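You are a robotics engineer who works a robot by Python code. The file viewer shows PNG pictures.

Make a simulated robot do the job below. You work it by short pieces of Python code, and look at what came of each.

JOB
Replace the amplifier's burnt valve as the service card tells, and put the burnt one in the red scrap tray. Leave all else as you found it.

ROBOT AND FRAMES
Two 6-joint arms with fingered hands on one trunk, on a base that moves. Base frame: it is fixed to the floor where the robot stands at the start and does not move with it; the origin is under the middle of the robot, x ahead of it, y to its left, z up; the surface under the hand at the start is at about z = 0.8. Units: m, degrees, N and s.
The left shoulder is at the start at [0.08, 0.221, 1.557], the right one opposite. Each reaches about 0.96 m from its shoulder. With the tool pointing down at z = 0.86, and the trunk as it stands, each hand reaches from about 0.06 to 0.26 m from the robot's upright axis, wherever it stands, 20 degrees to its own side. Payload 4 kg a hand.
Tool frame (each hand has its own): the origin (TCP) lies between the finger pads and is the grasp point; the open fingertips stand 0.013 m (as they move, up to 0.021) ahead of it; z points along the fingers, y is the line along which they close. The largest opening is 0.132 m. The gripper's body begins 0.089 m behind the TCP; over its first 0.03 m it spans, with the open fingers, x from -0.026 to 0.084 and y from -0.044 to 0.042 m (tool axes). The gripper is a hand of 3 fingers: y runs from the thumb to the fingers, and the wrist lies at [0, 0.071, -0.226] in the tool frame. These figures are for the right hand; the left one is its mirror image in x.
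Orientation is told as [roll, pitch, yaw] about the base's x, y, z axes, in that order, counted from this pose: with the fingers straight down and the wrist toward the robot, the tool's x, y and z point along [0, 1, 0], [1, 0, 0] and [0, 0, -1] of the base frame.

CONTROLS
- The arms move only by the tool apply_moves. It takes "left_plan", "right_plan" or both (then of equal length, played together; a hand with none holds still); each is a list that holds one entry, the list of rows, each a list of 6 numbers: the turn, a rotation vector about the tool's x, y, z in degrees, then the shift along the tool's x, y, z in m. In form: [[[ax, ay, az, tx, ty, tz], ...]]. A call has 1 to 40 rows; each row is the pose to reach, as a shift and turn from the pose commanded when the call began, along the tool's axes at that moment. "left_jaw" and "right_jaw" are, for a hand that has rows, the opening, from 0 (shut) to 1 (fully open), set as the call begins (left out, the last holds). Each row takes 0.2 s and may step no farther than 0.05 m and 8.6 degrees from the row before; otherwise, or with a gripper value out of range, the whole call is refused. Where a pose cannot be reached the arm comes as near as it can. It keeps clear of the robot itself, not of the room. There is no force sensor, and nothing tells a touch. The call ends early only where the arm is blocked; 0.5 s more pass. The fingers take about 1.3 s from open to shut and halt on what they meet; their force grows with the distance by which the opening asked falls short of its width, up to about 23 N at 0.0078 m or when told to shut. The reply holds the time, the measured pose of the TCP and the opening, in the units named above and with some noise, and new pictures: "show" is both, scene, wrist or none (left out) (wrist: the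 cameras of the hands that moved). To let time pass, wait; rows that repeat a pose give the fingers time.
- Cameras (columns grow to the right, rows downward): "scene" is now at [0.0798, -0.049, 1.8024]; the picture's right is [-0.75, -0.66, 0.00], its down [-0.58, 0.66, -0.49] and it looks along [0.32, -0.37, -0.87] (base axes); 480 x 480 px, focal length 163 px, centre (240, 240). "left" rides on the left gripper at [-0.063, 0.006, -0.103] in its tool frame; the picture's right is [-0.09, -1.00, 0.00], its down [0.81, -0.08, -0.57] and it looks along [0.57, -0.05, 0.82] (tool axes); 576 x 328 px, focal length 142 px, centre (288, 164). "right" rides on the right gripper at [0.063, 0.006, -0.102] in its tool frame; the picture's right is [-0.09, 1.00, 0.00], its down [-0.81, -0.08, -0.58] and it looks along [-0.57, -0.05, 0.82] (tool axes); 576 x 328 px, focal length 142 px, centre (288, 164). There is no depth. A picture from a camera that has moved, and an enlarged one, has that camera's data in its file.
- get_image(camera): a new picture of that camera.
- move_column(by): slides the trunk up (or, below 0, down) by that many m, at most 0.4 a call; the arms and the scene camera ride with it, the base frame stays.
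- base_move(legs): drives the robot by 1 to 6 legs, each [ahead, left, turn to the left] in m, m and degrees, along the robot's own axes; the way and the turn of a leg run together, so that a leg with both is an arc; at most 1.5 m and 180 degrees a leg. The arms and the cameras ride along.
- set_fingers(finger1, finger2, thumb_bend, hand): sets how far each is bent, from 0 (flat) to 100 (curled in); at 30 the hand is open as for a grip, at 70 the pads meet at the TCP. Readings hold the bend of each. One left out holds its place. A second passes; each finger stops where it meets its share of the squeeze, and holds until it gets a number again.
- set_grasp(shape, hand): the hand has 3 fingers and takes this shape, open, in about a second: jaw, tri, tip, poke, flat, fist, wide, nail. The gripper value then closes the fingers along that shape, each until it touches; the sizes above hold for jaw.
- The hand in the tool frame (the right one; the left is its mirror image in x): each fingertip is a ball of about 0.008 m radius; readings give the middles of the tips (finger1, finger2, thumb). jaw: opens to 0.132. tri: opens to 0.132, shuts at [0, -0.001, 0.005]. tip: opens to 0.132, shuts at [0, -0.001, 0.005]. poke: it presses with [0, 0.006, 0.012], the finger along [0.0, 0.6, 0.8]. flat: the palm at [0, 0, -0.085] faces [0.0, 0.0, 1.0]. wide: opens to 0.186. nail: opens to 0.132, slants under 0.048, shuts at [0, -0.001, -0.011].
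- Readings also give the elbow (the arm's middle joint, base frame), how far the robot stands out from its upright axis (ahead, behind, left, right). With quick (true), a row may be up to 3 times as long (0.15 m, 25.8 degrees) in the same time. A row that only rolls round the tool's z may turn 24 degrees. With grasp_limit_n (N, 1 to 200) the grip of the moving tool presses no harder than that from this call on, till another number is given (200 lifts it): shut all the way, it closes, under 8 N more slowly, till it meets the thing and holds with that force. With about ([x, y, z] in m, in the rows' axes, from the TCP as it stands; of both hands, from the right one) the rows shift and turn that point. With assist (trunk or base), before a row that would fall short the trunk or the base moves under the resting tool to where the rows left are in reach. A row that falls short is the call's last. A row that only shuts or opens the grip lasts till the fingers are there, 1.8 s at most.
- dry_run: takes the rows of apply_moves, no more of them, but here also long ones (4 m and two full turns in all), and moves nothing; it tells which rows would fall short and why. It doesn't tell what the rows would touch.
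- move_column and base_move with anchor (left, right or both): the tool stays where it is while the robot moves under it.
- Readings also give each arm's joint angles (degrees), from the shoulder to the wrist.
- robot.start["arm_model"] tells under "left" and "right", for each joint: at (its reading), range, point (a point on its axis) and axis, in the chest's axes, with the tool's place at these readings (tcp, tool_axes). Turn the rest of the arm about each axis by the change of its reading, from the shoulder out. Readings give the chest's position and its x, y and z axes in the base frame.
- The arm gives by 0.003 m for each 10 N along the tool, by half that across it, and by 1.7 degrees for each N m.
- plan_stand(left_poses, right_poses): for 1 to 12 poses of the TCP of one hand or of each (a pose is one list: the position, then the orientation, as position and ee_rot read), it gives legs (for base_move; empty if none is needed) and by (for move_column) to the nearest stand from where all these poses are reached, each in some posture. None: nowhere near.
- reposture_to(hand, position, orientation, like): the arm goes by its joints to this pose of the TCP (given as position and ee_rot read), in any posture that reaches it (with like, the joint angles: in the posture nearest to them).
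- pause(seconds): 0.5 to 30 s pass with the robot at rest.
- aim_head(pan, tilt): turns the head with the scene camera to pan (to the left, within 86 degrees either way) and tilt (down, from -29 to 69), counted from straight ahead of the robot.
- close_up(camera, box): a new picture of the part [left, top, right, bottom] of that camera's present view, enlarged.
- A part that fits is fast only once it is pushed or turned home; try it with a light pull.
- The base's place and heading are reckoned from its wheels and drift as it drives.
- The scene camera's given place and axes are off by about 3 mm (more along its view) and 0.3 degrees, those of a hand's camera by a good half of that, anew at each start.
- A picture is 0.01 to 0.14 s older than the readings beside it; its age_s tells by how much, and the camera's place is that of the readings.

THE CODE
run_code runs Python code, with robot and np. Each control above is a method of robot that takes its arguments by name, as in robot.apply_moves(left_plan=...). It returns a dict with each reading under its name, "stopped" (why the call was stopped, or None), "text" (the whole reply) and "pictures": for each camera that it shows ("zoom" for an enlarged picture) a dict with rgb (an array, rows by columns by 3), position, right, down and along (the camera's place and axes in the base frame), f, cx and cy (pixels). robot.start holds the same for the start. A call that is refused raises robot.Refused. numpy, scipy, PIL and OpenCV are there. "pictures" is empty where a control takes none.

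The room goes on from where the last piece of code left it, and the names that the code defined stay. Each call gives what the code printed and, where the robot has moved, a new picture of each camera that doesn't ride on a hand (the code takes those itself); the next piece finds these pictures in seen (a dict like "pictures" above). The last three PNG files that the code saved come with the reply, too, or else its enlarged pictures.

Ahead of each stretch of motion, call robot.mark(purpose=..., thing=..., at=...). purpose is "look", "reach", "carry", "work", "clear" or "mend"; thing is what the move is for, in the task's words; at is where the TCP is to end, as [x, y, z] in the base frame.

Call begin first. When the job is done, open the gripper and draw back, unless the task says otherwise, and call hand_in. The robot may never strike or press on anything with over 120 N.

Request:
begin()

```text
The code runs in /workdir/runs/start0.
time: 0.0
left_position: [0.6009, 0.2224, 0.9407]
left_ee_rot: [0.0, 0.1, -0.1]
left_finger_gap: 0.1318
left_shape: jaw
left_bend: [30.0, 30.0, 30.0]
left_fingertips: [[-0.012, 0.0739, 0.0053], [0.0114, 0.0736, 0.005], [-0.0002, -0.0747, 0.0043]]
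left_joint angles: [0.0, 39.0, 0.0, 37.1, 0.0, -115.9, 0.0]
left_elbow: [0.3442, 0.2202, 1.289]
right_position: [0.5844, -0.0915, 0.9431]
right_ee_rot: [0.0, 0.1, -0.1]
right_finger_gap: 0.132
right_shape: jaw
right_bend: [30.0, 30.0, 30.0]
right_fingertips: [[0.0121, 0.0743, 0.0054], [-0.012, 0.0737, 0.0044], [-0.0003, -0.0753, 0.0042]]
right_joint angles: [-12.7, 38.0, 0.0, 39.0, 9.0, -115.9, 13.7]
right_elbow: [0.3342, -0.1654, 1.2859]
trunk travel left (down, up): [-0.809, 0.031]
robot x, y, heading: [-0.0014, -0.0002, -0.2]
stands out: [0.727, 0.29, 0.293, 0.306]
chest position: [0.005, 0.0013, 1.5569]
chest axes: [[1.0, 0.0, -0.0035], [0.0, 1.0, -0.0003], [0.0035, 0.0003, 1.0]]
head pan, tilt: [-48.8, 60.6]
at 0 s; pictures: scene
```

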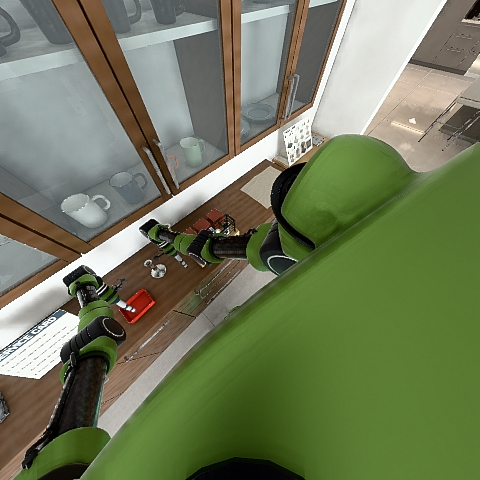

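```python
from PIL import Image
import json
def save(p,name,scale=1):
    im=Image.fromarray(np.asarray(p['rgb']).astype(np.uint8))
    if scale!=1: im=im.resize((int(im.width*scale),int(im.height*scale)),Image.LANCZOS)
    im.save(name)
print(robot.start.keys())
print(robot.start['arm_model'])
for c in ['left','right']:
    r=robot.get_image(camera=c)
    p=r['pictures'][c]
    print({k:v for k,v in p.items() if k!='rgb'})
    save(p,c+'.png',2)
r=robot.close_up(camera='scene',box=[110,170,270,330])
print(r['text'])
save(r['pictures']['zoom'],'z.png')
```

```text
dict_keys(['stopped', 'text', 'time', 'left_position', 'left_ee_rot', 'left_finger_gap', 'left_shape', 'left_bend', 'left_fingertips', 'left_joint angles', 'left_elbow', 'right_position', 'right_ee_rot', 'right_finger_gap', 'right_shape', 'right_bend', 'right_fingertips', 'right_joint angles', 'right_elbow', 'trunk travel left (down, up)', 'robot x, y, heading', 'stands out', 'chest position', 'chest axes', 'head pan, tilt', 'pictures', 'arm_model'])
{'left': {'at': [0.0, 38.97, 0.0, 37.06, 0.0, -115.93, 0.0], 'range': [[-107.0, 107.0], [-66.0, 124.0], [0.0, 0.0], [2.0, 147.0], [-164.0, 164.0], [-115.0, 115.0], [-172.0, 172.0]], 'point': [[0.0741, 0.2203, 0.1041], [0.0745, 0.2203, 0.0005], [0.1456, 0.2203, -0.0867], [0.3408, 0.2204, -0.2663], [0.438, 0.2204, -0.3292], [0.6639, 0.2204, -0.3845], [0.6192, 0.2205, -0.4384]], 'axis': [[-0.0035, -0.0003, 1.0], [0.0, -1.0, -0.0003], [0.0, 0.0, 0.0], [0.0, -1.0, -0.0003], [-0.9713, -0.0001, 0.238], [0.0, -1.0, -0.0004], [0.6387, -0.0003, 0.7694]], 'slides': [False, False, False, False, False, False, False], 'tcp': [0.5944, 0.2205, -0.6105], 'tool_axes': [[0.0, 1.0, 0.0004], [1.0, 0.0, 0.0053], [0.0053, 0.0004, -1.0]]}, 'right': {'at': [-12.68, 37.98, 0.0, 39.0, 8.99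, -115.87, 13.74], 'range': [[-107.0, 107.0], [-66.0, 124.0], [0.0, 0.0], [2.0, 147.0], [-164.0, 164.0], [-115.0, 115.0], [-172.0, 172.0]], 'point': [[0.0741, -0.2214, 0.1039], [0.0745, -0.2213, 0.0003], [0.1424, -0.2061, -0.0881], [0.3298, -0.164, -0.271], [0.4257, -0.1425, -0.3323], [0.6469, -0.0927, -0.3839], [0.6023, -0.0927, -0.4378]], 'axis': [[0.0035, 0.0003, -1.0], [0.2195, -0.9756, 0.0005], [0.0, 0.0, 0.0], [0.2195, -0.9756, 0.0005], [0.9513, 0.2139, -0.2219], [0.183, -0.9713, -0.1519], [-0.6382, 0.0001, -0.7698]], 'slides': [False, False, False, False, False, False, False], 'tcp': [0.5776, -0.0927, -0.6099], 'tool_axes': [[-0.0001, 1.0, 0.0003], [1.0, 0.0001, 0.0059], [0.0059, 0.0003, -1.0]]}}
{'position': array([0.6073, 0.1588, 1.0434]), 'right': array([-0.9955, -0.0948,  0.0025]), 'down': array([-0.0761,  0.8143,  0.5754]), 'along': array([-0.0565,  0.5727, -0.8178]), 'f': 142.0, 'cx': 288.0, 'cy': 164.0, 'age_s': 0.041}
{'position': array([ 0.5905, -0.0274,  1.0453]), 'right': array([ 0.9957, -0.0927, -0.0024]), 'down': array([-0.0744, -0.8144,  0.5755]), 'along': array([-0.0553, -0.5729, -0.8178]), 'f': 142.0, 'cx': 288.0, 'cy': 164.0, 'age_s': 0.034}
3.00 times; it has an f, cx and cy of its own
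at 0 s; pictures: left.png, right.png, z.png
```

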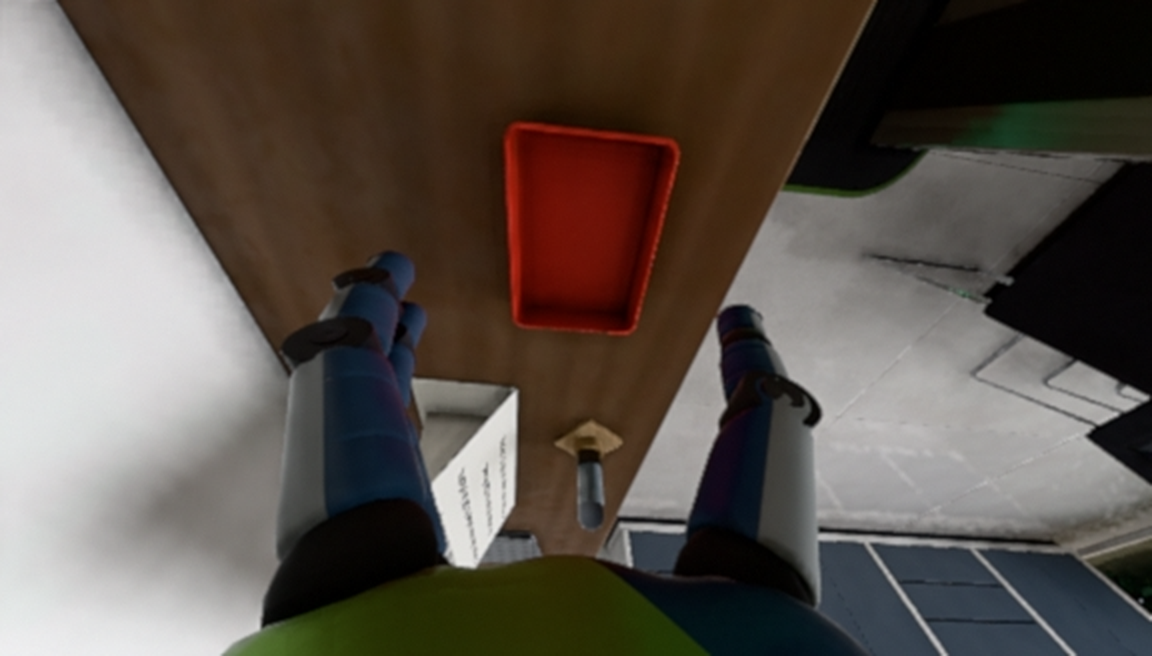

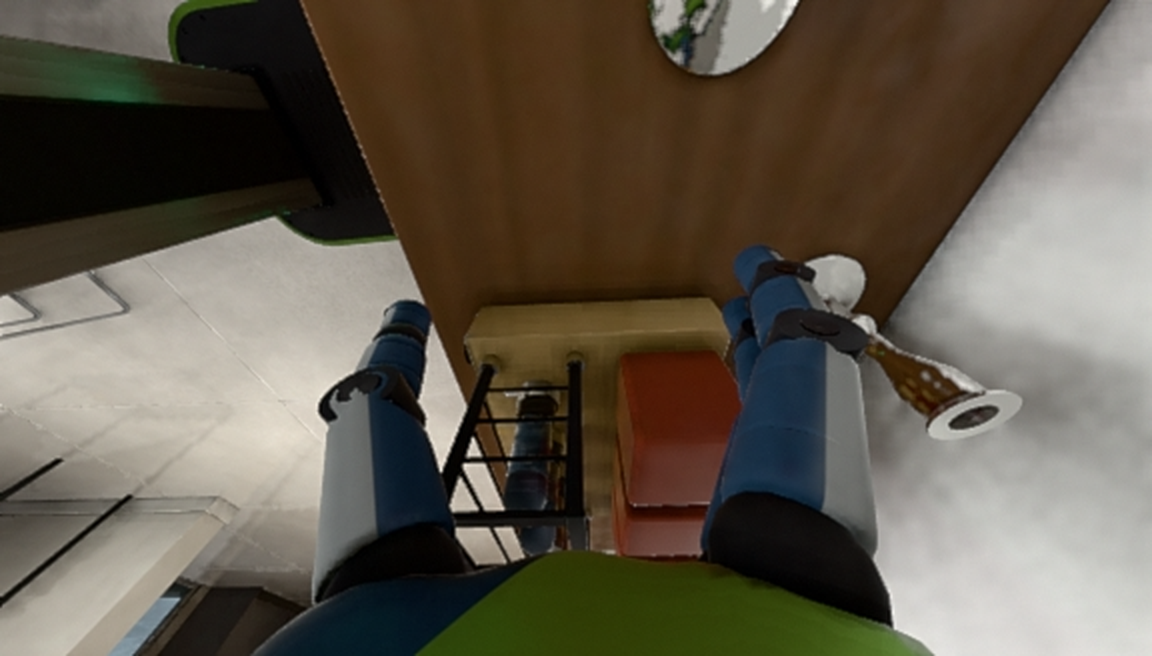

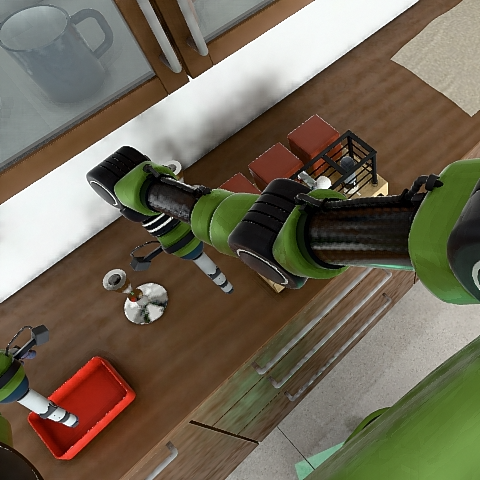

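```python
r=robot.close_up(camera='scene',box=[0,300,90,390]); save(r['pictures']['zoom'],'z1.png',2)
r=robot.close_up(camera='scene',box=[175,195,255,275]); save(r['pictures']['zoom'],'z2.png',2)
```

```text
at 0 s; pictures: z1.png, z2.png
```

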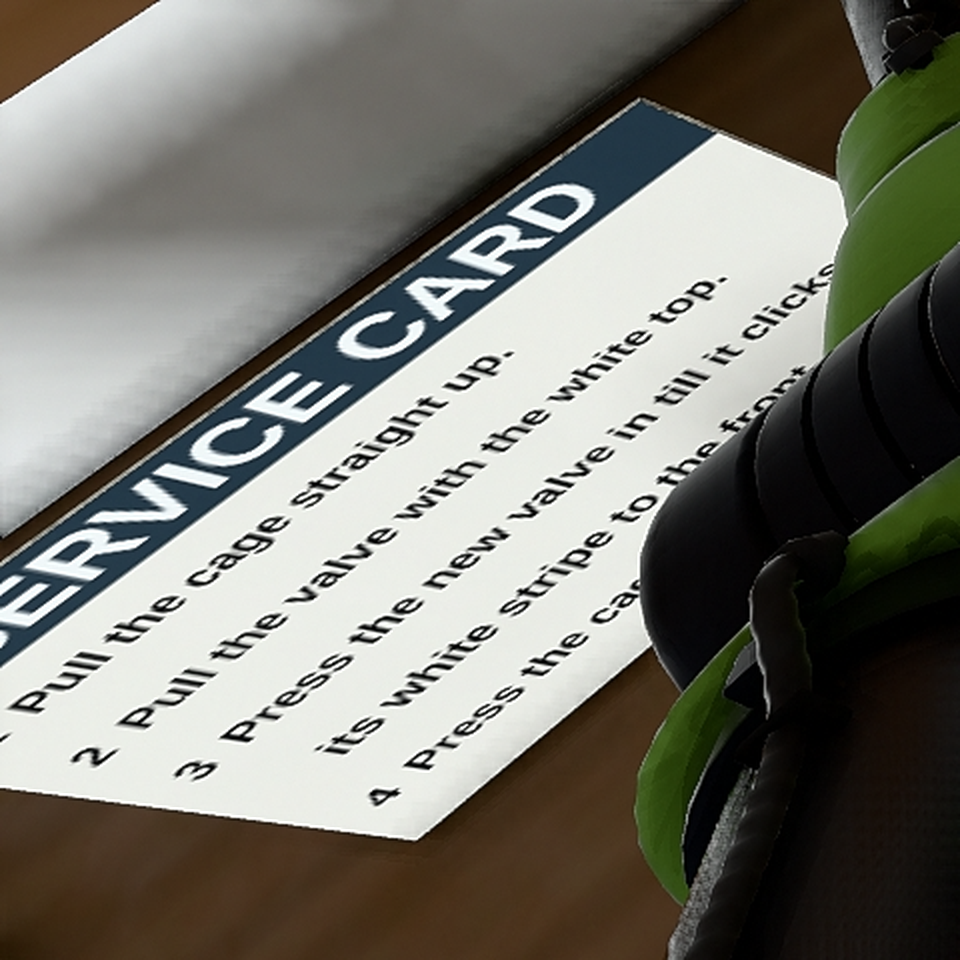

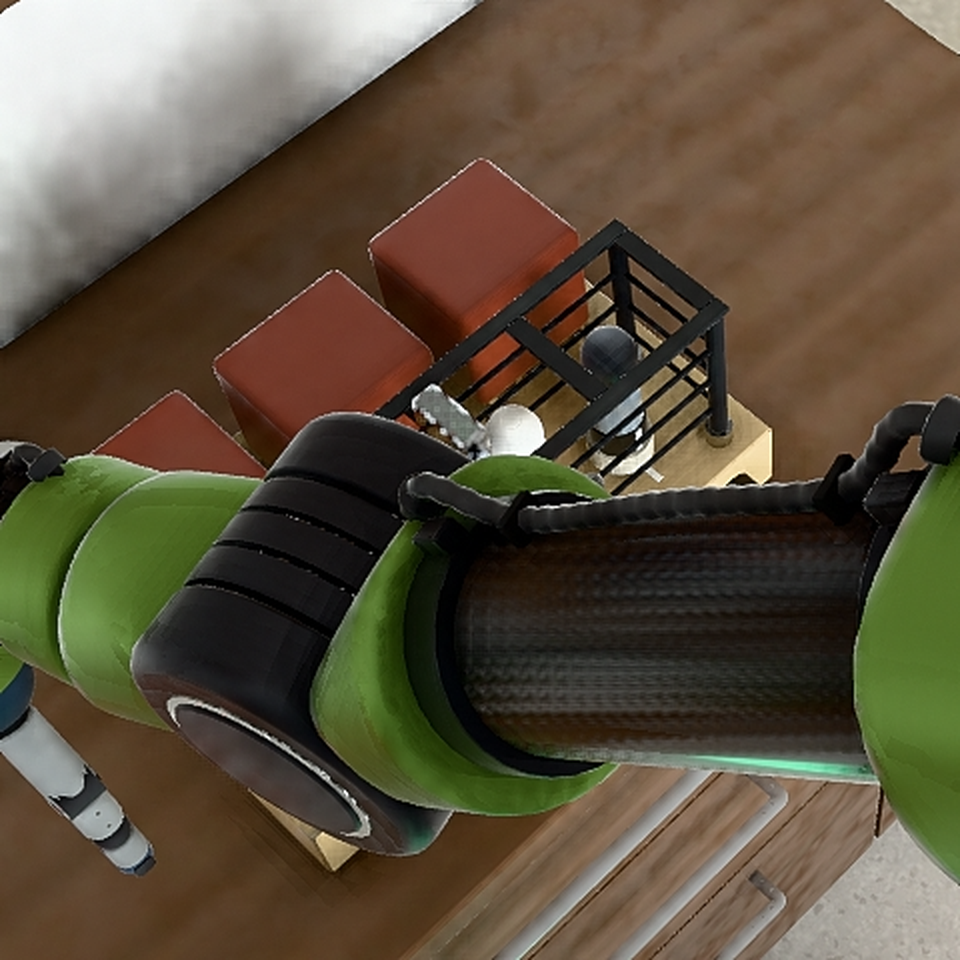

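```python
P0={}
r=robot.close_up(camera='left',box=[200,180,340,290]); P0['lz']=r['pictures']['zoom']; save(r['pictures']['zoom'],'z1.png',2); print(r['text'])
r=robot.close_up(camera='right',box=[200,130,380,290]); P0['rz']=r['pictures']['zoom'];save(r['pictures']['zoom'],'z2.png',2)
r=robot.close_up(camera='scene',box=[0,240,240,480]); P0['sz']=r['pictures']['zoom'];save(r['pictures']['zoom'],'z3.png',2)
for k in P0: print({a:b for a,b in P0[k].items() if a!='rgb'},P0[k]['rgb'].shape)
```

```text
2.98 times; it has an f, cx and cy of its own
{'position': array([0.6073, 0.1588, 1.0434]), 'right': array([-0.9955, -0.0948,  0.0025]), 'down': array([-0.0761,  0.8143,  0.5754]), 'along': array([-0.0565,  0.5727, -0.8178]), 'f': 423.3, 'cx': 341.7, 'cy': -47.7, 'age_s': 0.041} (328, 576, 3)
{'position': array([ 0.5905, -0.0274,  1.0453]), 'right': array([ 0.9957, -0.0927, -0.0024]), 'down': array([-0.0744, -0.8144,  0.5755]), 'along': array([-0.0553, -0.5729, -0.8178]), 'f': 291.0, 'cx': 283.9, 'cy': 69.7, 'age_s': 0.034} (328, 576, 3)
{'position': array([ 0.0798, -0.049 ,  1.8024]), 'right': array([-0.7523, -0.6588,  0.0029]), 'down': array([-0.5757,  0.6553, -0.4891]), 'along': array([ 0.3203, -0.3696, -0.8722]), 'f': 326.7, 'cx': 480.0, 'cy': 0.0, 'age_s': 0.04} (480, 480, 3)
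at 0 s; pictures: z1.png, z2.png, z3.png
```

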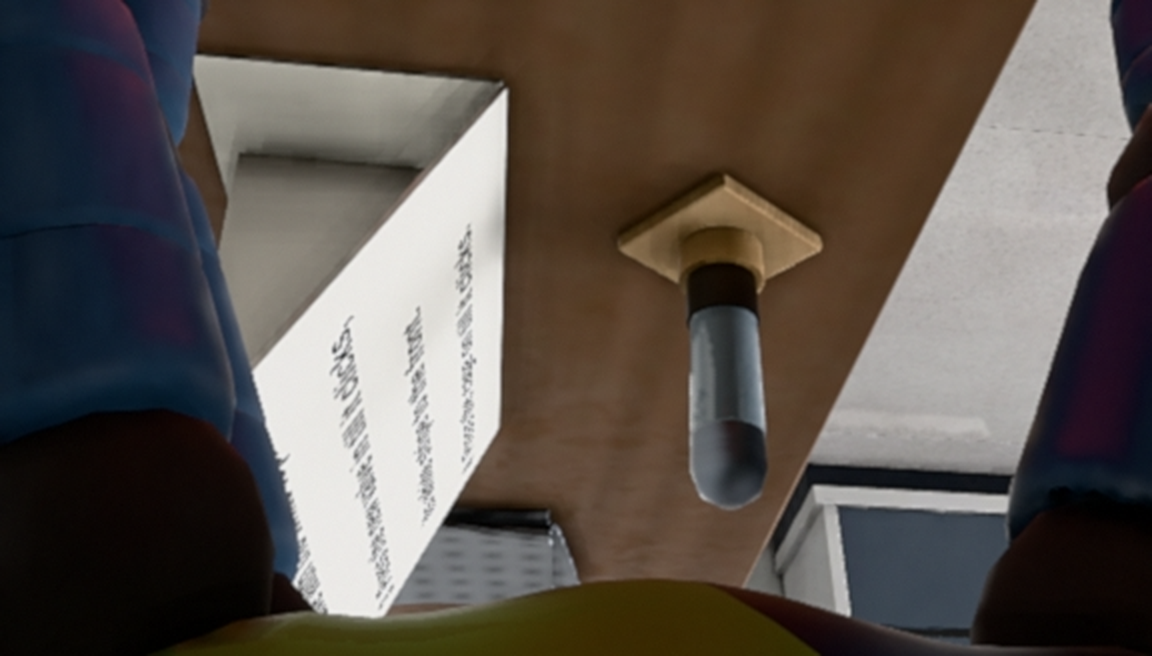

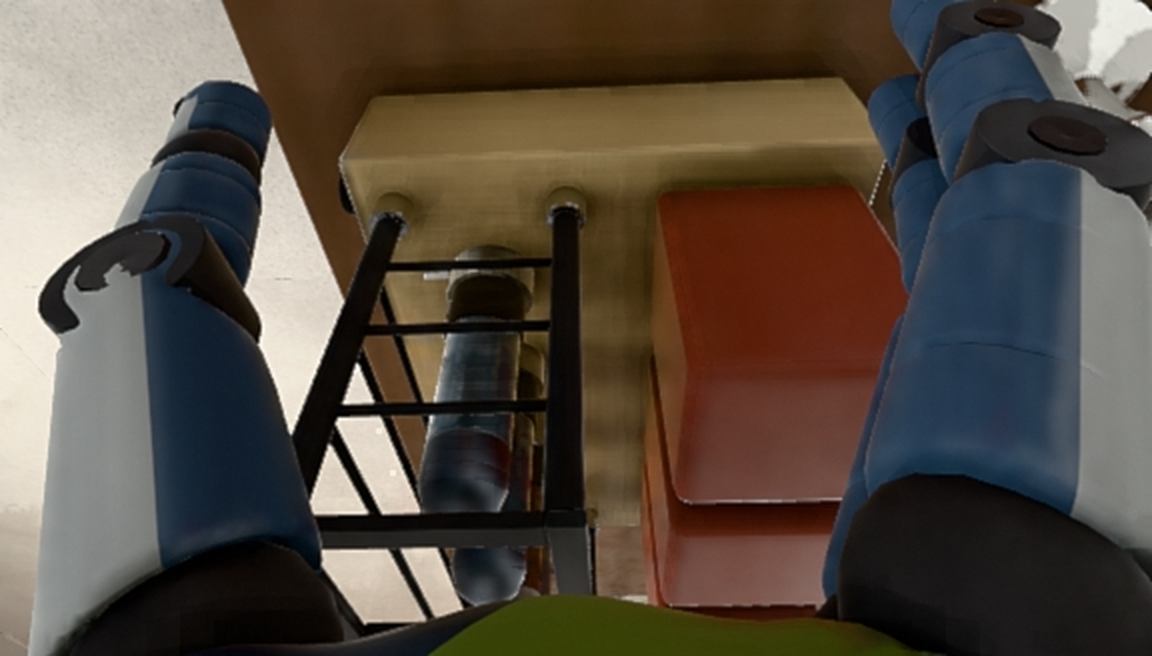

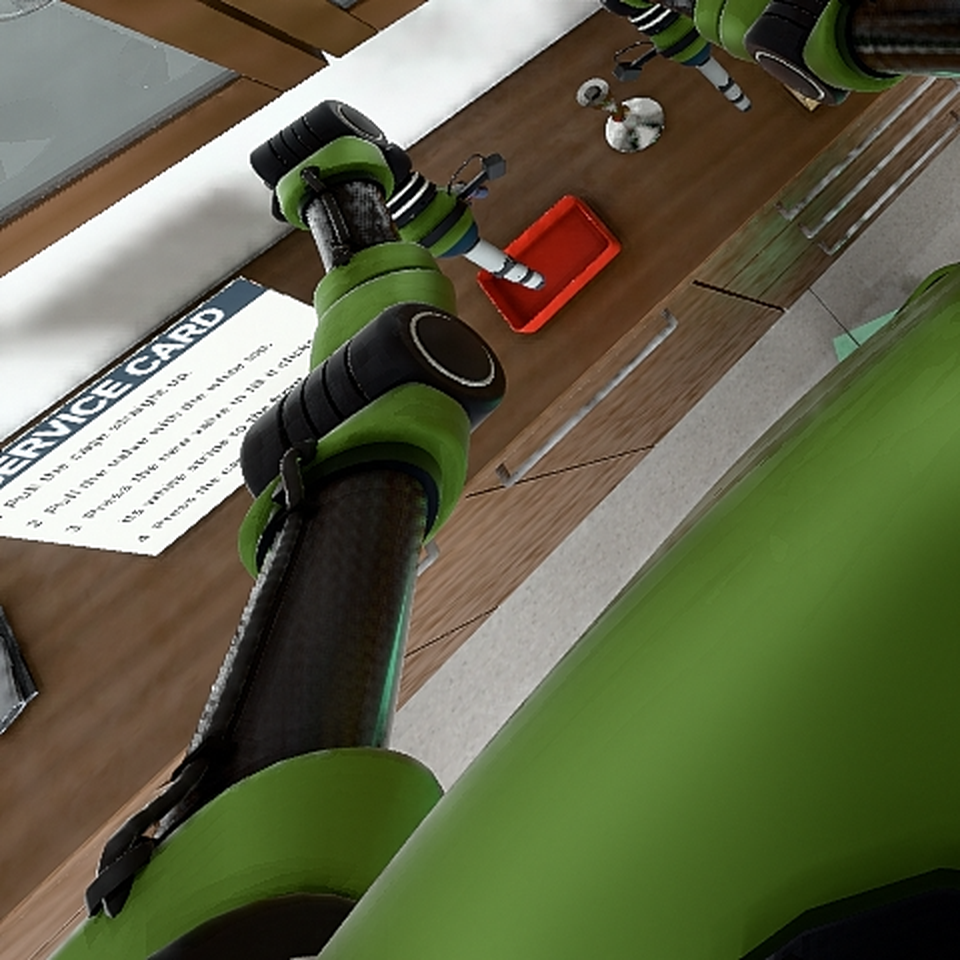

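```python
def ray(p,u,v):
    d=np.array(p['along'])+(u-p['cx'])/p['f']*np.array(p['right'])+(v-p['cy'])/p['f']*np.array(p['down'])
    return np.array(p['position']),d/np.linalg.norm(d)
def onz(p,u,v,z):
    o,d=ray(p,u,v); return o+d*(z-o[2])/d[2]
def onx(p,u,v,x):
    o,d=ray(p,u,v); return o+d*(x-o[0])/d[0]
def proj(p,X):
    d=np.array(X)-np.array(p['position']); a=d@np.array(p['along'])
    return np.array([p['cx']+p['f']*(d@np.array(p['right']))/a,p['cy']+p['f']*(d@np.array(p['down']))/a])
def tri(*obs):
    A=np.zeros((3,3));b=np.zeros(3);rs=[]
    for p,u,v in obs:
        o,d=ray(p,u,v);M=np.eye(3)-np.outer(d,d);A+=M;b+=M@o;rs.append((o,M))
    X=np.linalg.solve(A,b)
    return X,[round(float(np.linalg.norm(M@(X-o))),4) for o,M in rs]
np.set_printoptions(precision=4,suppress=True)
S=robot.get_image(camera='scene')['pictures']['scene']
L=robot.get_image(camera='left')['pictures']['left']
R=robot.get_image(camera='right')['pictures']['right']
P0['S']=S;P0['L']=L;P0['R']=R
sz=P0['sz']
print('tray',tri((sz,570/2,195/2),(L,512/2,123/2)),tri((sz,622/2,250/2),(L,680/2,140/2)),tri((sz,527/2,333/2),(L,637/2,333/2)))
r=robot.close_up(camera='scene',box=[175,195,255,275]); az=r['pictures']['zoom'];P0['az']=az
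rz=P0['rz']
print('amp corner bottom',tri((az,333/2,870/2),(rz,372/2,97/2)))
for z in [0.8]:
    print('amp',onz(rz,372/2,97/2,z),onz(rz,838/2,77/2,z))
    print('edge',onz(R,300/2,0,z),onz(R,420/2,290/2,z),onz(L,878/2,0,z),onz(L,620/2,510/2,z))
    print('wall',onz(R,1110/2,0,z),onz(R,890/2,320/2,z),onz(L,55/2,0,z),onz(L,285/2,365/2,z))
    lz=P0['lz']
    print('stand',[onz(lz,u/2,v/2,z+.005) for u,v in [(725,178),(618,243),(822,243)]])
    print('card',onz(lz,503/2,85/2,z),onz(lz,195/2,55/2,z),onz(lz,500/2,430/2,z))
r=robot.close_up(camera='scene',box=[160,0,400,240]); P0['sz2']=r['pictures']['zoom'];save(r['pictures']['zoom'],'z3.png',2)
r=robot.close_up(camera='scene',box=[0,100,240,340]); P0['sz3']=r['pictures']['zoom'];save(r['pictures']['zoom'],'z2.png',2)
```

```text
tray (array([0.6449, 0.1591, 0.8371]), [0.0008, 0.0008]) (array([0.536 , 0.1583, 0.8129]), [0.0003, 0.0003]) (array([0.5357, 0.3013, 0.8332]), [0.0045, 0.0045])
amp corner bottom (array([ 0.4874, -0.1599,  0.8135]), [0.0023, 0.0023])
amp [ 0.4806 -0.1652  0.8   ] [ 0.7061 -0.1746  0.8   ]
edge [0.4352 0.0485 0.8   ] [ 0.4279 -0.1408  0.8   ] [0.4383 0.0817 0.8   ] [0.4665 0.7446 0.8   ]
wall [0.9044 0.0045 0.8   ] [ 0.8977 -0.2187  0.8   ] [0.9114 0.1271 0.8   ] [0.9187 0.4122 0.8   ]
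stand [array([0.5583, 0.4723, 0.805 ]), array([0.6032, 0.5259, 0.805 ]), array([0.5059, 0.517 , 0.805 ])]
card [0.6561 0.4269 0.8   ] [0.7785 0.4209 0.8   ] [0.6664 0.7385 0.8   ]
at 0 s; pictures: z3.png, z2.png
```

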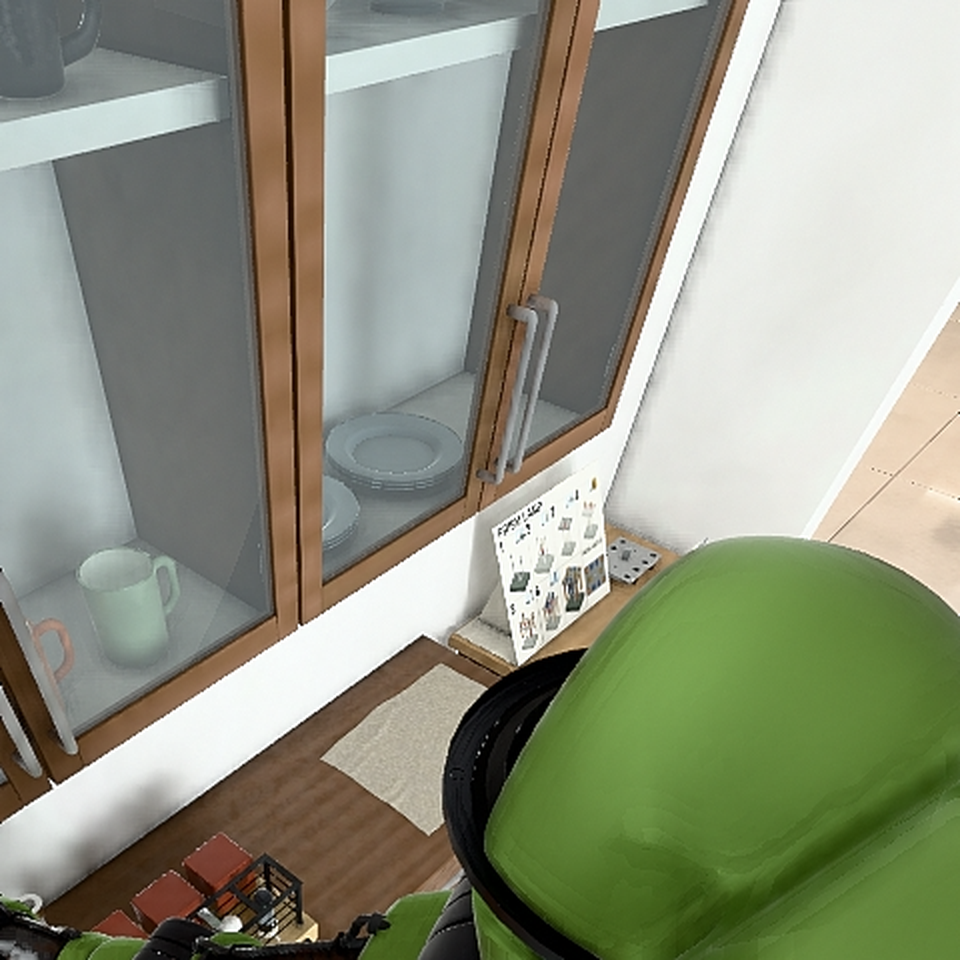

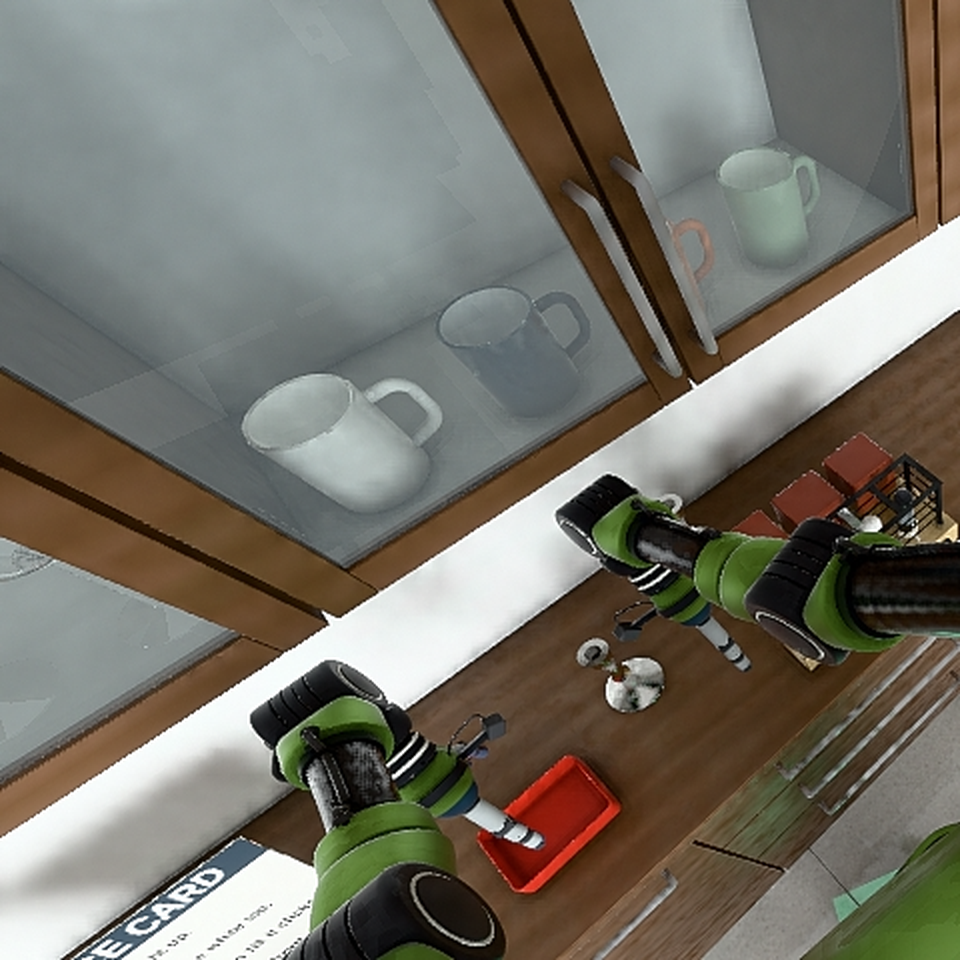

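```python
sz2=P0['sz2'];sz3=P0['sz3']
for xw in [0.89,0.87]:
    B=onx(sz2,135/2,540/2,xw); F=onz(sz2,272/2,612/2,B[2]); print(B,F)
for x in [0.55,0.6,0.65,0.7]:
    print(x,onx(sz2,300/2,625/2,x),onx(sz3,695/2,385/2,x),onx(sz3,332/2,620/2,x),onx(sz2,610/2,425/2,x))
r=robot.close_up(camera='left',box=[268,205,324,270]); P0['lz2']=r['pictures']['zoom']
im=np.asarray(r['pictures']['zoom']['rgb']).astype(float); Image.fromarray((255*(im/255)**0.6).astype(np.uint8)).resize((1728,984),Image.BICUBIC).save('z1.png')
r=robot.close_up(camera='scene',box=[200,210,245,255]); P0['az2']=r['pictures']['zoom'];save(r['pictures']['zoom'],'z2.png',2)
```

```text
[ 0.89   -0.591   1.3014] [ 0.6384 -0.5978  1.3014]
[ 0.87   -0.5776  1.3137] [ 0.6246 -0.5842  1.3137]
0.55 [ 0.55   -0.5538  1.3447] [ 0.55   -0.2166  1.3546] [0.55   0.1047 1.3657] [ 0.55   -1.2801  1.3192]
0.6 [ 0.6    -0.6074  1.296 ] [ 0.6    -0.2344  1.307 ] [0.6    0.121  1.3193] [ 0.6    -1.411   1.2678]
0.65 [ 0.65   -0.6611  1.2473] [ 0.65   -0.2523  1.2594] [0.65   0.1374 1.2728] [ 0.65   -1.5419  1.2164]
0.7 [ 0.7    -0.7148  1.1987] [ 0.7    -0.2701  1.2118] [0.7    0.1537 1.2264] [ 0.7    -1.6728  1.1651]
at 0 s; pictures: z1.png, z2.png
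```

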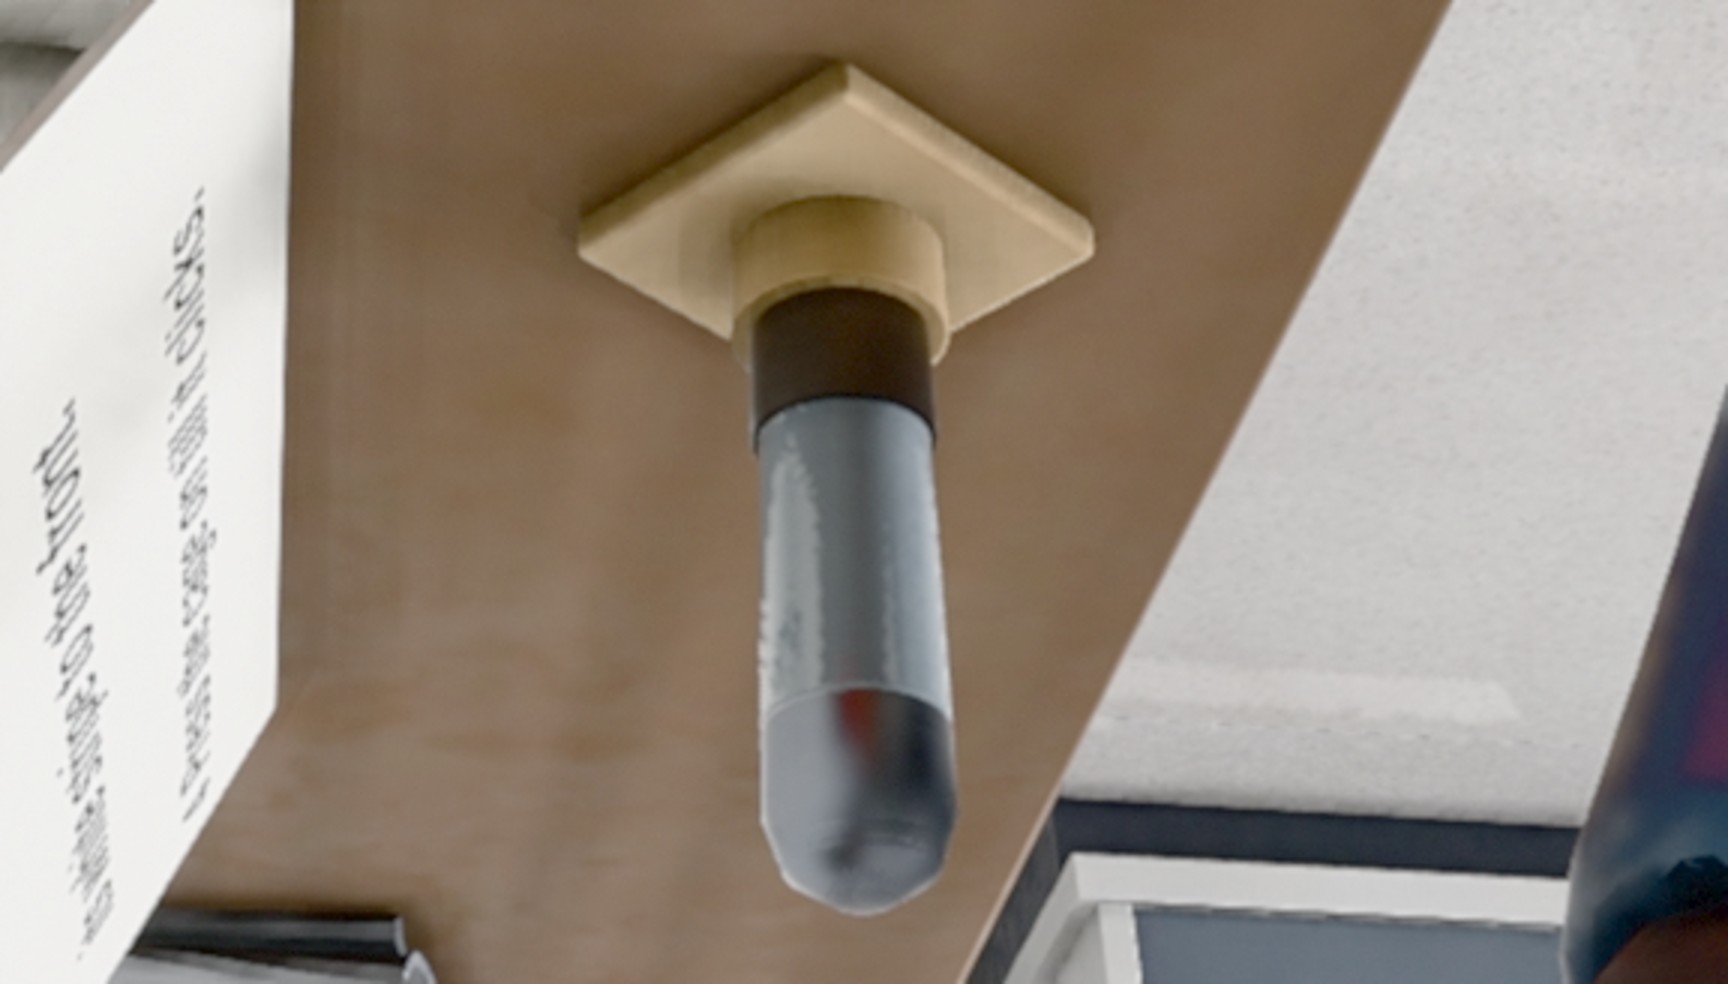

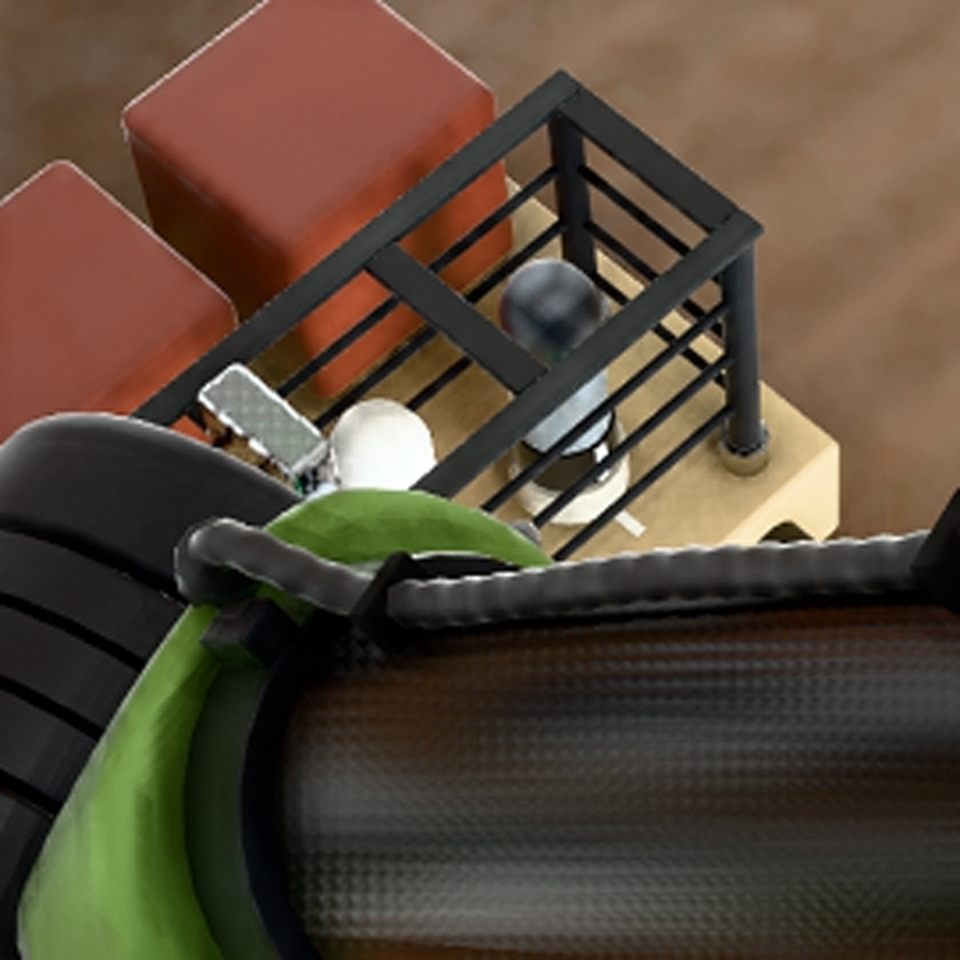

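```python
from scipy.spatial.transform import Rotation as Rot
from scipy.optimize import least_squares
AM=robot.start['arm_model']
R0=np.array([[0,1,0],[1,0,0],[0,0,-1.]]).T
def rpy2R(r): return Rot.from_euler('xyz',r,degrees=True).as_matrix()@R0
def R2rpy(Rm): return Rot.from_matrix(Rm@R0.T).as_euler('xyz',degrees=True)
def rotv(a,t):
    K=np.array([[0,-a[2],a[1]],[a[2],0,-a[0]],[-a[1],a[0],0]]);return np.eye(3)+np.sin(t)*K+(1-np.cos(t))*K@K
IDX=[0,1,3,4,5,6]
def fk(h,q,pts=False):
    m=AM[h];Rm=np.eye(3);t=np.zeros(3);P=[];A=[]
    for i in IDX:
        a=np.array(m['axis'][i]);a=a/np.linalg.norm(a);p=np.array(m['point'][i])
        P.append(Rm@p+t);A.append(Rm@a)
        Ri=rotv(a,np.radians(q[i]-m['at'][i]))
        t=Rm@(p-Ri@p)+t;Rm=Rm@Ri
    T=np.array(m['tool_axes']).T
    u,s,vt=np.linalg.svd(T);T=u@vt
    tcp=Rm@np.array(m['tcp'])+t
    if pts: return tcp,Rm@T,np.array(P),np.array(A)
    return tcp,Rm@T
def ik(h,pos,Rm,chest,q0,heading=0):
    Rc=rotv(np.array([0,0,1.]),np.radians(heading))
    p=Rc.T@(np.array(pos)-np.array(chest));Rt=Rc.T@Rm
    q=np.array(q0,float)
    for it in range(60):
        t,Rq,P,A=fk(h,q,True)
        e=np.r_[p-t,0.3*Rot.from_matrix(Rt@Rq.T).as_rotvec()]
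        if np.linalg.norm(e)<1e-4:break
        J=np.vstack([np.cross(A,t-P).T,0.3*A.T])
        d=J.T@np.linalg.solve(J@J.T+1e-4*np.eye(6),e)
        n=np.abs(d).max()
        if n>0.3:d*=0.3/n
        q[IDX]+=np.degrees(d)
    rg=np.array(AM[h]['range'])
    marg=min(min(q[i]-rg[i,0],rg[i,1]-q[i]) for i in IDX)
    return q,np.linalg.norm(e),marg,(Rc@P.T).T+np.array(chest)
C0=np.array(robot.start['chest position'])
qR=np.array(robot.start['right_joint angles']);qL=np.array(robot.start['left_joint angles'])
print(fk('right',qR)[0]+C0)
np.set_printoptions(precision=3,suppress=True,linewidth=160)
for h,q0,pos in [('right',qR,[0.53,-0.32,0.98]),('left',qL,[0.555,0.52,0.9])]:
  for sg in [1,-1]:
    q=q0.copy()
    for yaw in range(0,181,30):
        q,e,m,P=ik(h,pos,rpy2R([0,0,sg*yaw]),C0,q)
        print(h,sg*yaw,q.round(0),round(e,4),round(m),'elbow',P[2],'wrist',P[4])
az2=P0['az2']
for z in [0.94,0.96,0.98]:
    print(z,[onz(az2,u/2,v/2,z) for u,v in [(560,70),(765,230),(262,420),(382,450),(552,310)]])
    print('   ',[onz(rz,u/2,v/2,z) for u,v in [(585,530),(322,535)]])
for z in [0.84,0.85,0.86]:
    print(z,[onz(az2,u/2,v/2,z) for u,v in [(838,445),(745,460),(572,492)]])
    print('   ',[onz(rz,u/2,v/2,z) for u,v in [(340,162),(392,207),(567,200),(490,270)]])
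```

```text
[ 0.5826 -0.0911  0.9472]
right 0 [  11.   24.    0.   68.   -9. -131.  -15.] 0.0001 -16 elbow [ 0.264 -0.255  1.23 ] wrist [ 0.601 -0.32   1.206]
right 30 [   7.   21.    0.   72.  -28. -124.  -47.] 0.0001 -9 elbow [ 0.25  -0.241  1.222] wrist [ 0.591 -0.285  1.206]
right 60 [   5.   16.    0.   79.  -38. -111.  -74.] 0.0 4 elbow [ 0.222 -0.231  1.209] wrist [ 0.565 -0.259  1.206]
right 90 [  4.  11.   0.  87. -40. -94. -98.] 0.0 21 elbow [ 0.187 -0.227  1.196] wrist [ 0.53  -0.249  1.206]
right 120 [   5.    5.    0.   94.  -33.  -76. -124.] 0.0 39 elbow [ 0.152 -0.227  1.187] wrist [ 0.495 -0.259  1.206]
right 150 [   9.    2.    0.   98.  -15.  -63. -157.] 0.0 15 elbow [ 0.13  -0.228  1.184] wrist [ 0.469 -0.285  1.206]
right 180 [  15.    2.    0.   98.   11.  -61. -197.] 0.0 -25 elbow [ 0.127 -0.232  1.184] wrist [ 0.459 -0.32   1.206]
right 0 [  11.   24.    0.   68.   -9. -131.  -15.] 0.0001 -16 elbow [ 0.264 -0.255  1.23 ] wrist [ 0.601 -0.32   1.206]
right -30 [  15.   24.    0.   69.   13. -131.   20.] 0.0001 -16 elbow [ 0.259 -0.267  1.229] wrist [ 0.591 -0.355  1.206]
right -60 [  18.   21.    0.   73.   30. -122.   51.] 0.0001 -7 elbow [ 0.239 -0.273  1.22 ] wrist [ 0.565 -0.381  1.206]
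right -90 [  21.   15.    0.   81.   39. -108.   78.] 0.0 7 elbow [ 0.208 -0.268  1.206] wrist [ 0.53  -0.391  1.206]
right -120 [ 21.  10.   0.  88.  39. -91. 102.] 0.0 24 elbow [ 0.174 -0.256  1.194] wrist [ 0.495 -0.381  1.206]
right -150 [ 19.   5.   0.  95.  30. -73. 129.] 0.0 42 elbow [ 0.144 -0.242  1.187] wrist [ 0.469 -0.355  1.206]
right -180 [ 15.   2.   0.  98.  11. -61. 163.] 0.0 9 elbow [ 0.127 -0.232  1.184] wrist [ 0.459 -0.32   1.206]
left 0 [  29.   43.    0.   24.  -18. -102.  -27.] 0.0344 13 elbow [0.359 0.374 1.356] wrist [0.598 0.505 1.146]
left 30 [  32.   44.    0.   24.   -1. -107.   -2.] 0.0413 8 elbow [0.351 0.391 1.358] wrist [0.584 0.535 1.15 ]
left 60 [  35.   44.    0.   24.   15. -103.   23.] 0.0361 12 elbow [0.34  0.405 1.356] wrist [0.564 0.562 1.147]
left 90 [ 38.  43.   0.  24.  30. -93.  46.] 0.0192 22 elbow [0.329 0.415 1.351] wrist [0.542 0.58  1.137]
left 120 [ 39.  39.   0.  29.  40. -79.  69.] 0.0 27 elbow [0.286 0.39  1.291] wrist [0.52  0.581 1.126]
left 150 [ 39.  28.   0.  49.  41. -66.  97.] 0.0001 47 elbow [0.242 0.352 1.243] wrist [0.494 0.555 1.126]
left 180 [ 36.  21.   0.  59.  30. -50. 130.] 0.0 42 elbow [0.219 0.324 1.222] wrist [0.484 0.52  1.126]
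left 0 [  29.   43.    0.   24.  -18. -102.  -27.] 0.0344 13 elbow [0.359 0.374 1.356] wrist [0.598 0.505 1.146]
left -30 [ 26.  42.   0.  24. -32. -91. -50.] 0.0162 22 elbow [0.362 0.36  1.35 ] wrist [0.603 0.478 1.135]
left -60 [ 25.  37.   0.  32. -41. -78. -73.] 0.0 30 elbow [0.312 0.329 1.281] wrist [0.59  0.459 1.126]
left -90 [  26.   27.    0.   50.  -40.  -64. -101.] 0.0001 48 elbow [0.262 0.309 1.239] wrist [0.555 0.449 1.126]
left -120 [  28.   21.    0.   59.  -27.  -48. -136.] 0.0 36 elbow [0.229 0.302 1.221] wrist [0.52  0.459 1.126]
left -150 [  32.   19.    0.   62.    2.  -41. -184.] 0.0 -12 elbow [0.214 0.306 1.215] wrist [0.494 0.484 1.126]
left -180 [  36.   21.    0.   59.   30.  -50. -230.] 0.0001 -58 elbow [0.219 0.324 1.222] wrist [0.484 0.52  1.126]
0.94 [array([ 0.6  , -0.508,  0.94 ]), array([ 0.511, -0.504,  0.94 ]), array([ 0.576, -0.355,  0.94 ]), array([ 0.542, -0.371,  0.94 ]), array([ 0.539, -0.44 ,  0.94 ])]
    [array([ 0.572, -0.301,  0.94 ]), array([ 0.46 , -0.296,  0.94 ])]
0.96 [array([ 0.588, -0.497,  0.96 ]), array([ 0.501, -0.494,  0.96 ]), array([ 0.564, -0.348,  0.96 ]), array([ 0.531, -0.364,  0.96 ]), array([ 0.528, -0.431,  0.96 ])]
    [array([ 0.576, -0.249,  0.96 ]), array([ 0.485, -0.245,  0.96 ])]
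0.98 [array([ 0.576, -0.486,  0.98 ]), array([ 0.491, -0.483,  0.98 ]), array([ 0.553, -0.341,  0.98 ]), array([ 0.521, -0.356,  0.98 ]), array([ 0.518, -0.422,  0.98 ])]
    [array([ 0.579, -0.197,  0.98 ]), array([ 0.51 , -0.194,  0.98 ])]
0.84 [array([ 0.485, -0.508,  0.84 ]), array([ 0.504, -0.484,  0.84 ]), array([ 0.538, -0.438,  0.84 ])]
    [array([ 0.475, -0.174,  0.84 ]), array([ 0.491, -0.202,  0.84 ]), array([ 0.573, -0.206,  0.84 ]), array([ 0.529, -0.249,  0.84 ])]
0.85 [array([ 0.481, -0.504,  0.85 ]), array([ 0.5 , -0.48,  0.85]), array([ 0.533, -0.434,  0.85 ])]
    [array([ 0.48 , -0.167,  0.85 ]), array([ 0.496, -0.194,  0.85 ]), array([ 0.574, -0.197,  0.85 ]), array([ 0.532, -0.238,  0.85 ])]
0.86 [array([ 0.477, -0.499,  0.86 ]), array([ 0.495, -0.475,  0.86 ]), array([ 0.528, -0.43 ,  0.86 ])]
    [array([ 0.486, -0.16 ,  0.86 ]), array([ 0.5  , -0.185,  0.86 ]), array([ 0.575, -0.188,  0.86 ]), array([ 0.535, -0.227,  0.86 ])]
at 0 s; pictures: none, as the robot has not moved
```

```python
def Rz(a): return rotv(np.array([0,0,1.]),np.radians(a))
def Ry(a): return rotv(np.array([0,1.,0]),np.radians(a))
def Rx(a): return rotv(np.array([1.,0,0]),np.radians(a))
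def ori(yaw,tilt=0): return Ry(-tilt)@Rz(yaw)@R0   # tilt>0: fingers point forward
print(ori(90,20)[:,2])
def best(h,pos,Rm,chest,seeds,heading=0):
    out=None
    for s in seeds:
        q,e,m,P=ik(h,pos,Rm,chest,s,heading)
        sc=m if e<1e-3 else -100-e*1000
        if out is None or sc>out[0]: out=(sc,q,P)
    return out
sdL=[[0,25,0,60,-35,-80,-80],[0,25,0,60,35,-80,80]]
poses={'sock':([0.535,-0.368,0.925],ori(-90)),'sockup':([0.535,-0.368,0.98],ori(-90)),'sock60':([0.535,-0.368,0.925],ori(-60)),'pull':([0.535,-0.368,0.925],ori(-90,40)),
 'sp100':([0.555,0.52,0.885],ori(100)),'sp140':([0.555,0.52,0.885],ori(140)),
 'trayA':([0.59,0.25,0.83],Rz(90)@ori(-90,-45)),'trayB':([0.59,0.2,0.83],Rz(-90)@ori(-90,-45))}
for bx in [0.03,0.08]:
  for by in [-0.15,-0.2,-0.45]:
    for dz in [0,-0.06,-0.12,-0.18]:
        ch=C0+[bx,by,dz]
        print(bx,by,dz,{k:(round(b[0]),round(b[1][3])) for k,(p,Rm) in poses.items() for b in [best('left',p,Rm,ch,sdL)]})
print('candle',tri((sz,635/2,125/2),(R,722/2,10/2)),onz(sz,635/2,125/2,0.81),onx(sz,592/2,92/2,onz(sz,635/2,125/2,0.81)[0]))
```

```text
[ 0.342  0.    -0.94 ]
0.03 -0.15 0 {'sock': (-151, 28), 'sockup': (-129, 0), 'sock60': (-166, 24), 'pull': (-119, 27), 'sp100': (-174, 29), 'sp140': (-146, 28), 'trayA': (-224, -2), 'trayB': (37, 39)}
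0.03 -0.15 -0.06 {'sock': (-127, 1), 'sockup': (-105, 7), 'sock60': (-138, -3), 'pull': (16, 35), 'sp100': (-149, 28), 'sp140': (-118, 25), 'trayA': (-189, 27), 'trayB': (16, 62)}
0.03 -0.15 -0.12 {'sock': (-102, 13), 'sockup': (-5, 37), 'sock60': (-118, 22), 'pull': (7, 54), 'sp100': (-128, 1), 'sp140': (30, 32), 'trayA': (-160, -1), 'trayB': (3, 77)}
0.03 -0.15 -0.18 {'sock': (-6, 38), 'sockup': (-14, 48), 'sock60': (-8, 24), 'pull': (1, 65), 'sp100': (-105, 17), 'sp140': (22, 49), 'trayA': (-133, 6), 'trayB': (-7, 89)}
0.03 -0.2 0 {'sock': (-127, 20), 'sockup': (13, 21), 'sock60': (-137, 26), 'pull': (23, 34), 'sp100': (-213, 24), 'sp140': (-178, 27), 'trayA': (-239, -3), 'trayB': (36, 39)}
0.03 -0.2 -0.06 {'sock': (11, 25), 'sockup': (-2, 45), 'sock60': (-111, -1), 'pull': (13, 55), 'sp100': (-181, 27), 'sp140': (-151, 0), 'trayA': (-210, 26), 'trayB': (11, 62)}
0.03 -0.2 -0.12 {'sock': (-3, 46), 'sockup': (-11, 56), 'sock60': (-8, 36), 'pull': (6, 68), 'sp100': (-160, 0), 'sp140': (-124, 23), 'trayA': (-179, 13), 'trayB': (-4, 77)}
0.03 -0.2 -0.18 {'sock': (-12, 57), 'sockup': (-18, 63), 'sock60': (-20, 49), 'pull': (0, 77), 'sp100': (-141, 4), 'sp140': (12, 14), 'trayA': (-153, 23), 'trayB': (-2, 89)}
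0.03 -0.45 0 {'sock': (11, 72), 'sockup': (3, 82), 'sock60': (-2, 65), 'pull': (30, 86), 'sp100': (-376, -2), 'sp140': (-336, 12), 'trayA': (-359, 26), 'trayB': (-137, 17)}
0.03 -0.45 -0.06 {'sock': (3, 83), 'sockup': (-4, 91), 'sock60': (-11, 76), 'pull': (24, 97), 'sp100': (-362, 23), 'sp140': (-314, 28), 'trayA': (-317, 28), 'trayB': (0, 36)}
0.03 -0.45 -0.12 {'sock': (-5, 92), 'sockup': (-11, 98), 'sock60': (-19, 85), 'pull': (18, 107), 'sp100': (-324, 28), 'sp140': (-306, -1), 'trayA': (-305, -2), 'trayB': (31, 58)}
0.03 -0.45 -0.18 {'sock': (-12, 98), 'sockup': (-17, 103), 'sock60': (-27, 92), 'pull': (12, 115), 'sp100': (-312, 10), 'sp140': (-272, 28), 'trayA': (-288, 2), 'trayB': (37, 72)}
0.08 -0.15 0 {'sock': (-131, 2), 'sockup': (-103, 8), 'sock60': (-140, -1), 'pull': (-103, 9), 'sp100': (-161, 5), 'sp140': (-126, 26), 'trayA': (-197, 26), 'trayB': (32, 54)}
0.08 -0.15 -0.06 {'sock': (-101, 12), 'sockup': (-3, 41), 'sock60': (-113, -3), 'pull': (10, 47), 'sp100': (-130, 2), 'sp140': (26, 28), 'trayA': (-162, -2), 'trayB': (14, 73)}
0.08 -0.15 -0.12 {'sock': (-4, 43), 'sockup': (-13, 53), 'sock60': (-8, 34), 'pull': (2, 62), 'sp100': (-101, 12), 'sp140': (24, 49), 'trayA': (-129, -1), 'trayB': (2, 86)}
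0.08 -0.15 -0.18 {'sock': (-14, 54), 'sockup': (-21, 61), 'sock60': (-20, 48), 'pull': (-4, 72), 'sp100': (-1, 42), 'sp140': (15, 61), 'trayA': (-11, 22), 'trayB': (-8, 98)}
0.08 -0.2 0 {'sock': (16, 18), 'sockup': (1, 46), 'sock60': (-112, 2), 'pull': (16, 46), 'sp100': (-184, 28), 'sp140': (-160, 0), 'trayA': (-216, 26), 'trayB': (28, 54)}
0.08 -0.2 -0.06 {'sock': (0, 47), 'sockup': (-9, 59), 'sock60': (-5, 39), 'pull': (7, 63), 'sp100': (-162, 1), 'sp140': (-125, 28), 'trayA': (-181, -2), 'trayB': (8, 73)}
0.08 -0.2 -0.12 {'sock': (-10, 60), 'sockup': (-17, 68), 'sock60': (-17, 54), 'pull': (1, 75), 'sp100': (-138, 7), 'sp140': (15, 17), 'trayA': (-147, 28), 'trayB': (-5, 86)}
0.08 -0.2 -0.18 {'sock': (-18, 68), 'sockup': (-24, 74), 'sock60': (-26, 63), 'pull': (-5, 84), 'sp100': (-116, 19), 'sp140': (20, 43), 'trayA': (-124, 16), 'trayB': (-1, 98)}
0.08 -0.45 0 {'sock': (7, 82), 'sockup': (0, 91), 'sock60': (-6, 76), 'pull': (25, 91), 'sp100': (-366, 23), 'sp140': (-316, 29), 'trayA': (-315, 29), 'trayB': (-103, 9)}
0.08 -0.45 -0.06 {'sock': (-1, 92), 'sockup': (-8, 100), 'sock60': (-15, 87), 'pull': (19, 103), 'sp100': (-317, 29), 'sp140': (-293, 28), 'trayA': (-308, -1), 'trayB': (34, 52)}
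0.08 -0.45 -0.12 {'sock': (-8, 101), 'sockup': (-15, 107), 'sock60': (-23, 95), 'pull': (14, 113), 'sp100': (-313, 14), 'sp140': (-286, -1), 'trayA': (-285, 10), 'trayB': (41, 69)}
0.08 -0.45 -0.18 {'sock': (-15, 107), 'sockup': (-21, 112), 'sock60': (-31, 102), 'pull': (8, 121), 'sp100': (-303, 18), 'sp140': (-255, 12), 'trayA': (-263, 7), 'trayB': (44, 81)}
candle (array([0.692, 0.032, 0.781]), [0.0078, 0.0078]) [0.679 0.037 0.81 ] [0.679 0.036 0.95 ]
at 0 s; pictures: none, as the robot has not moved
```

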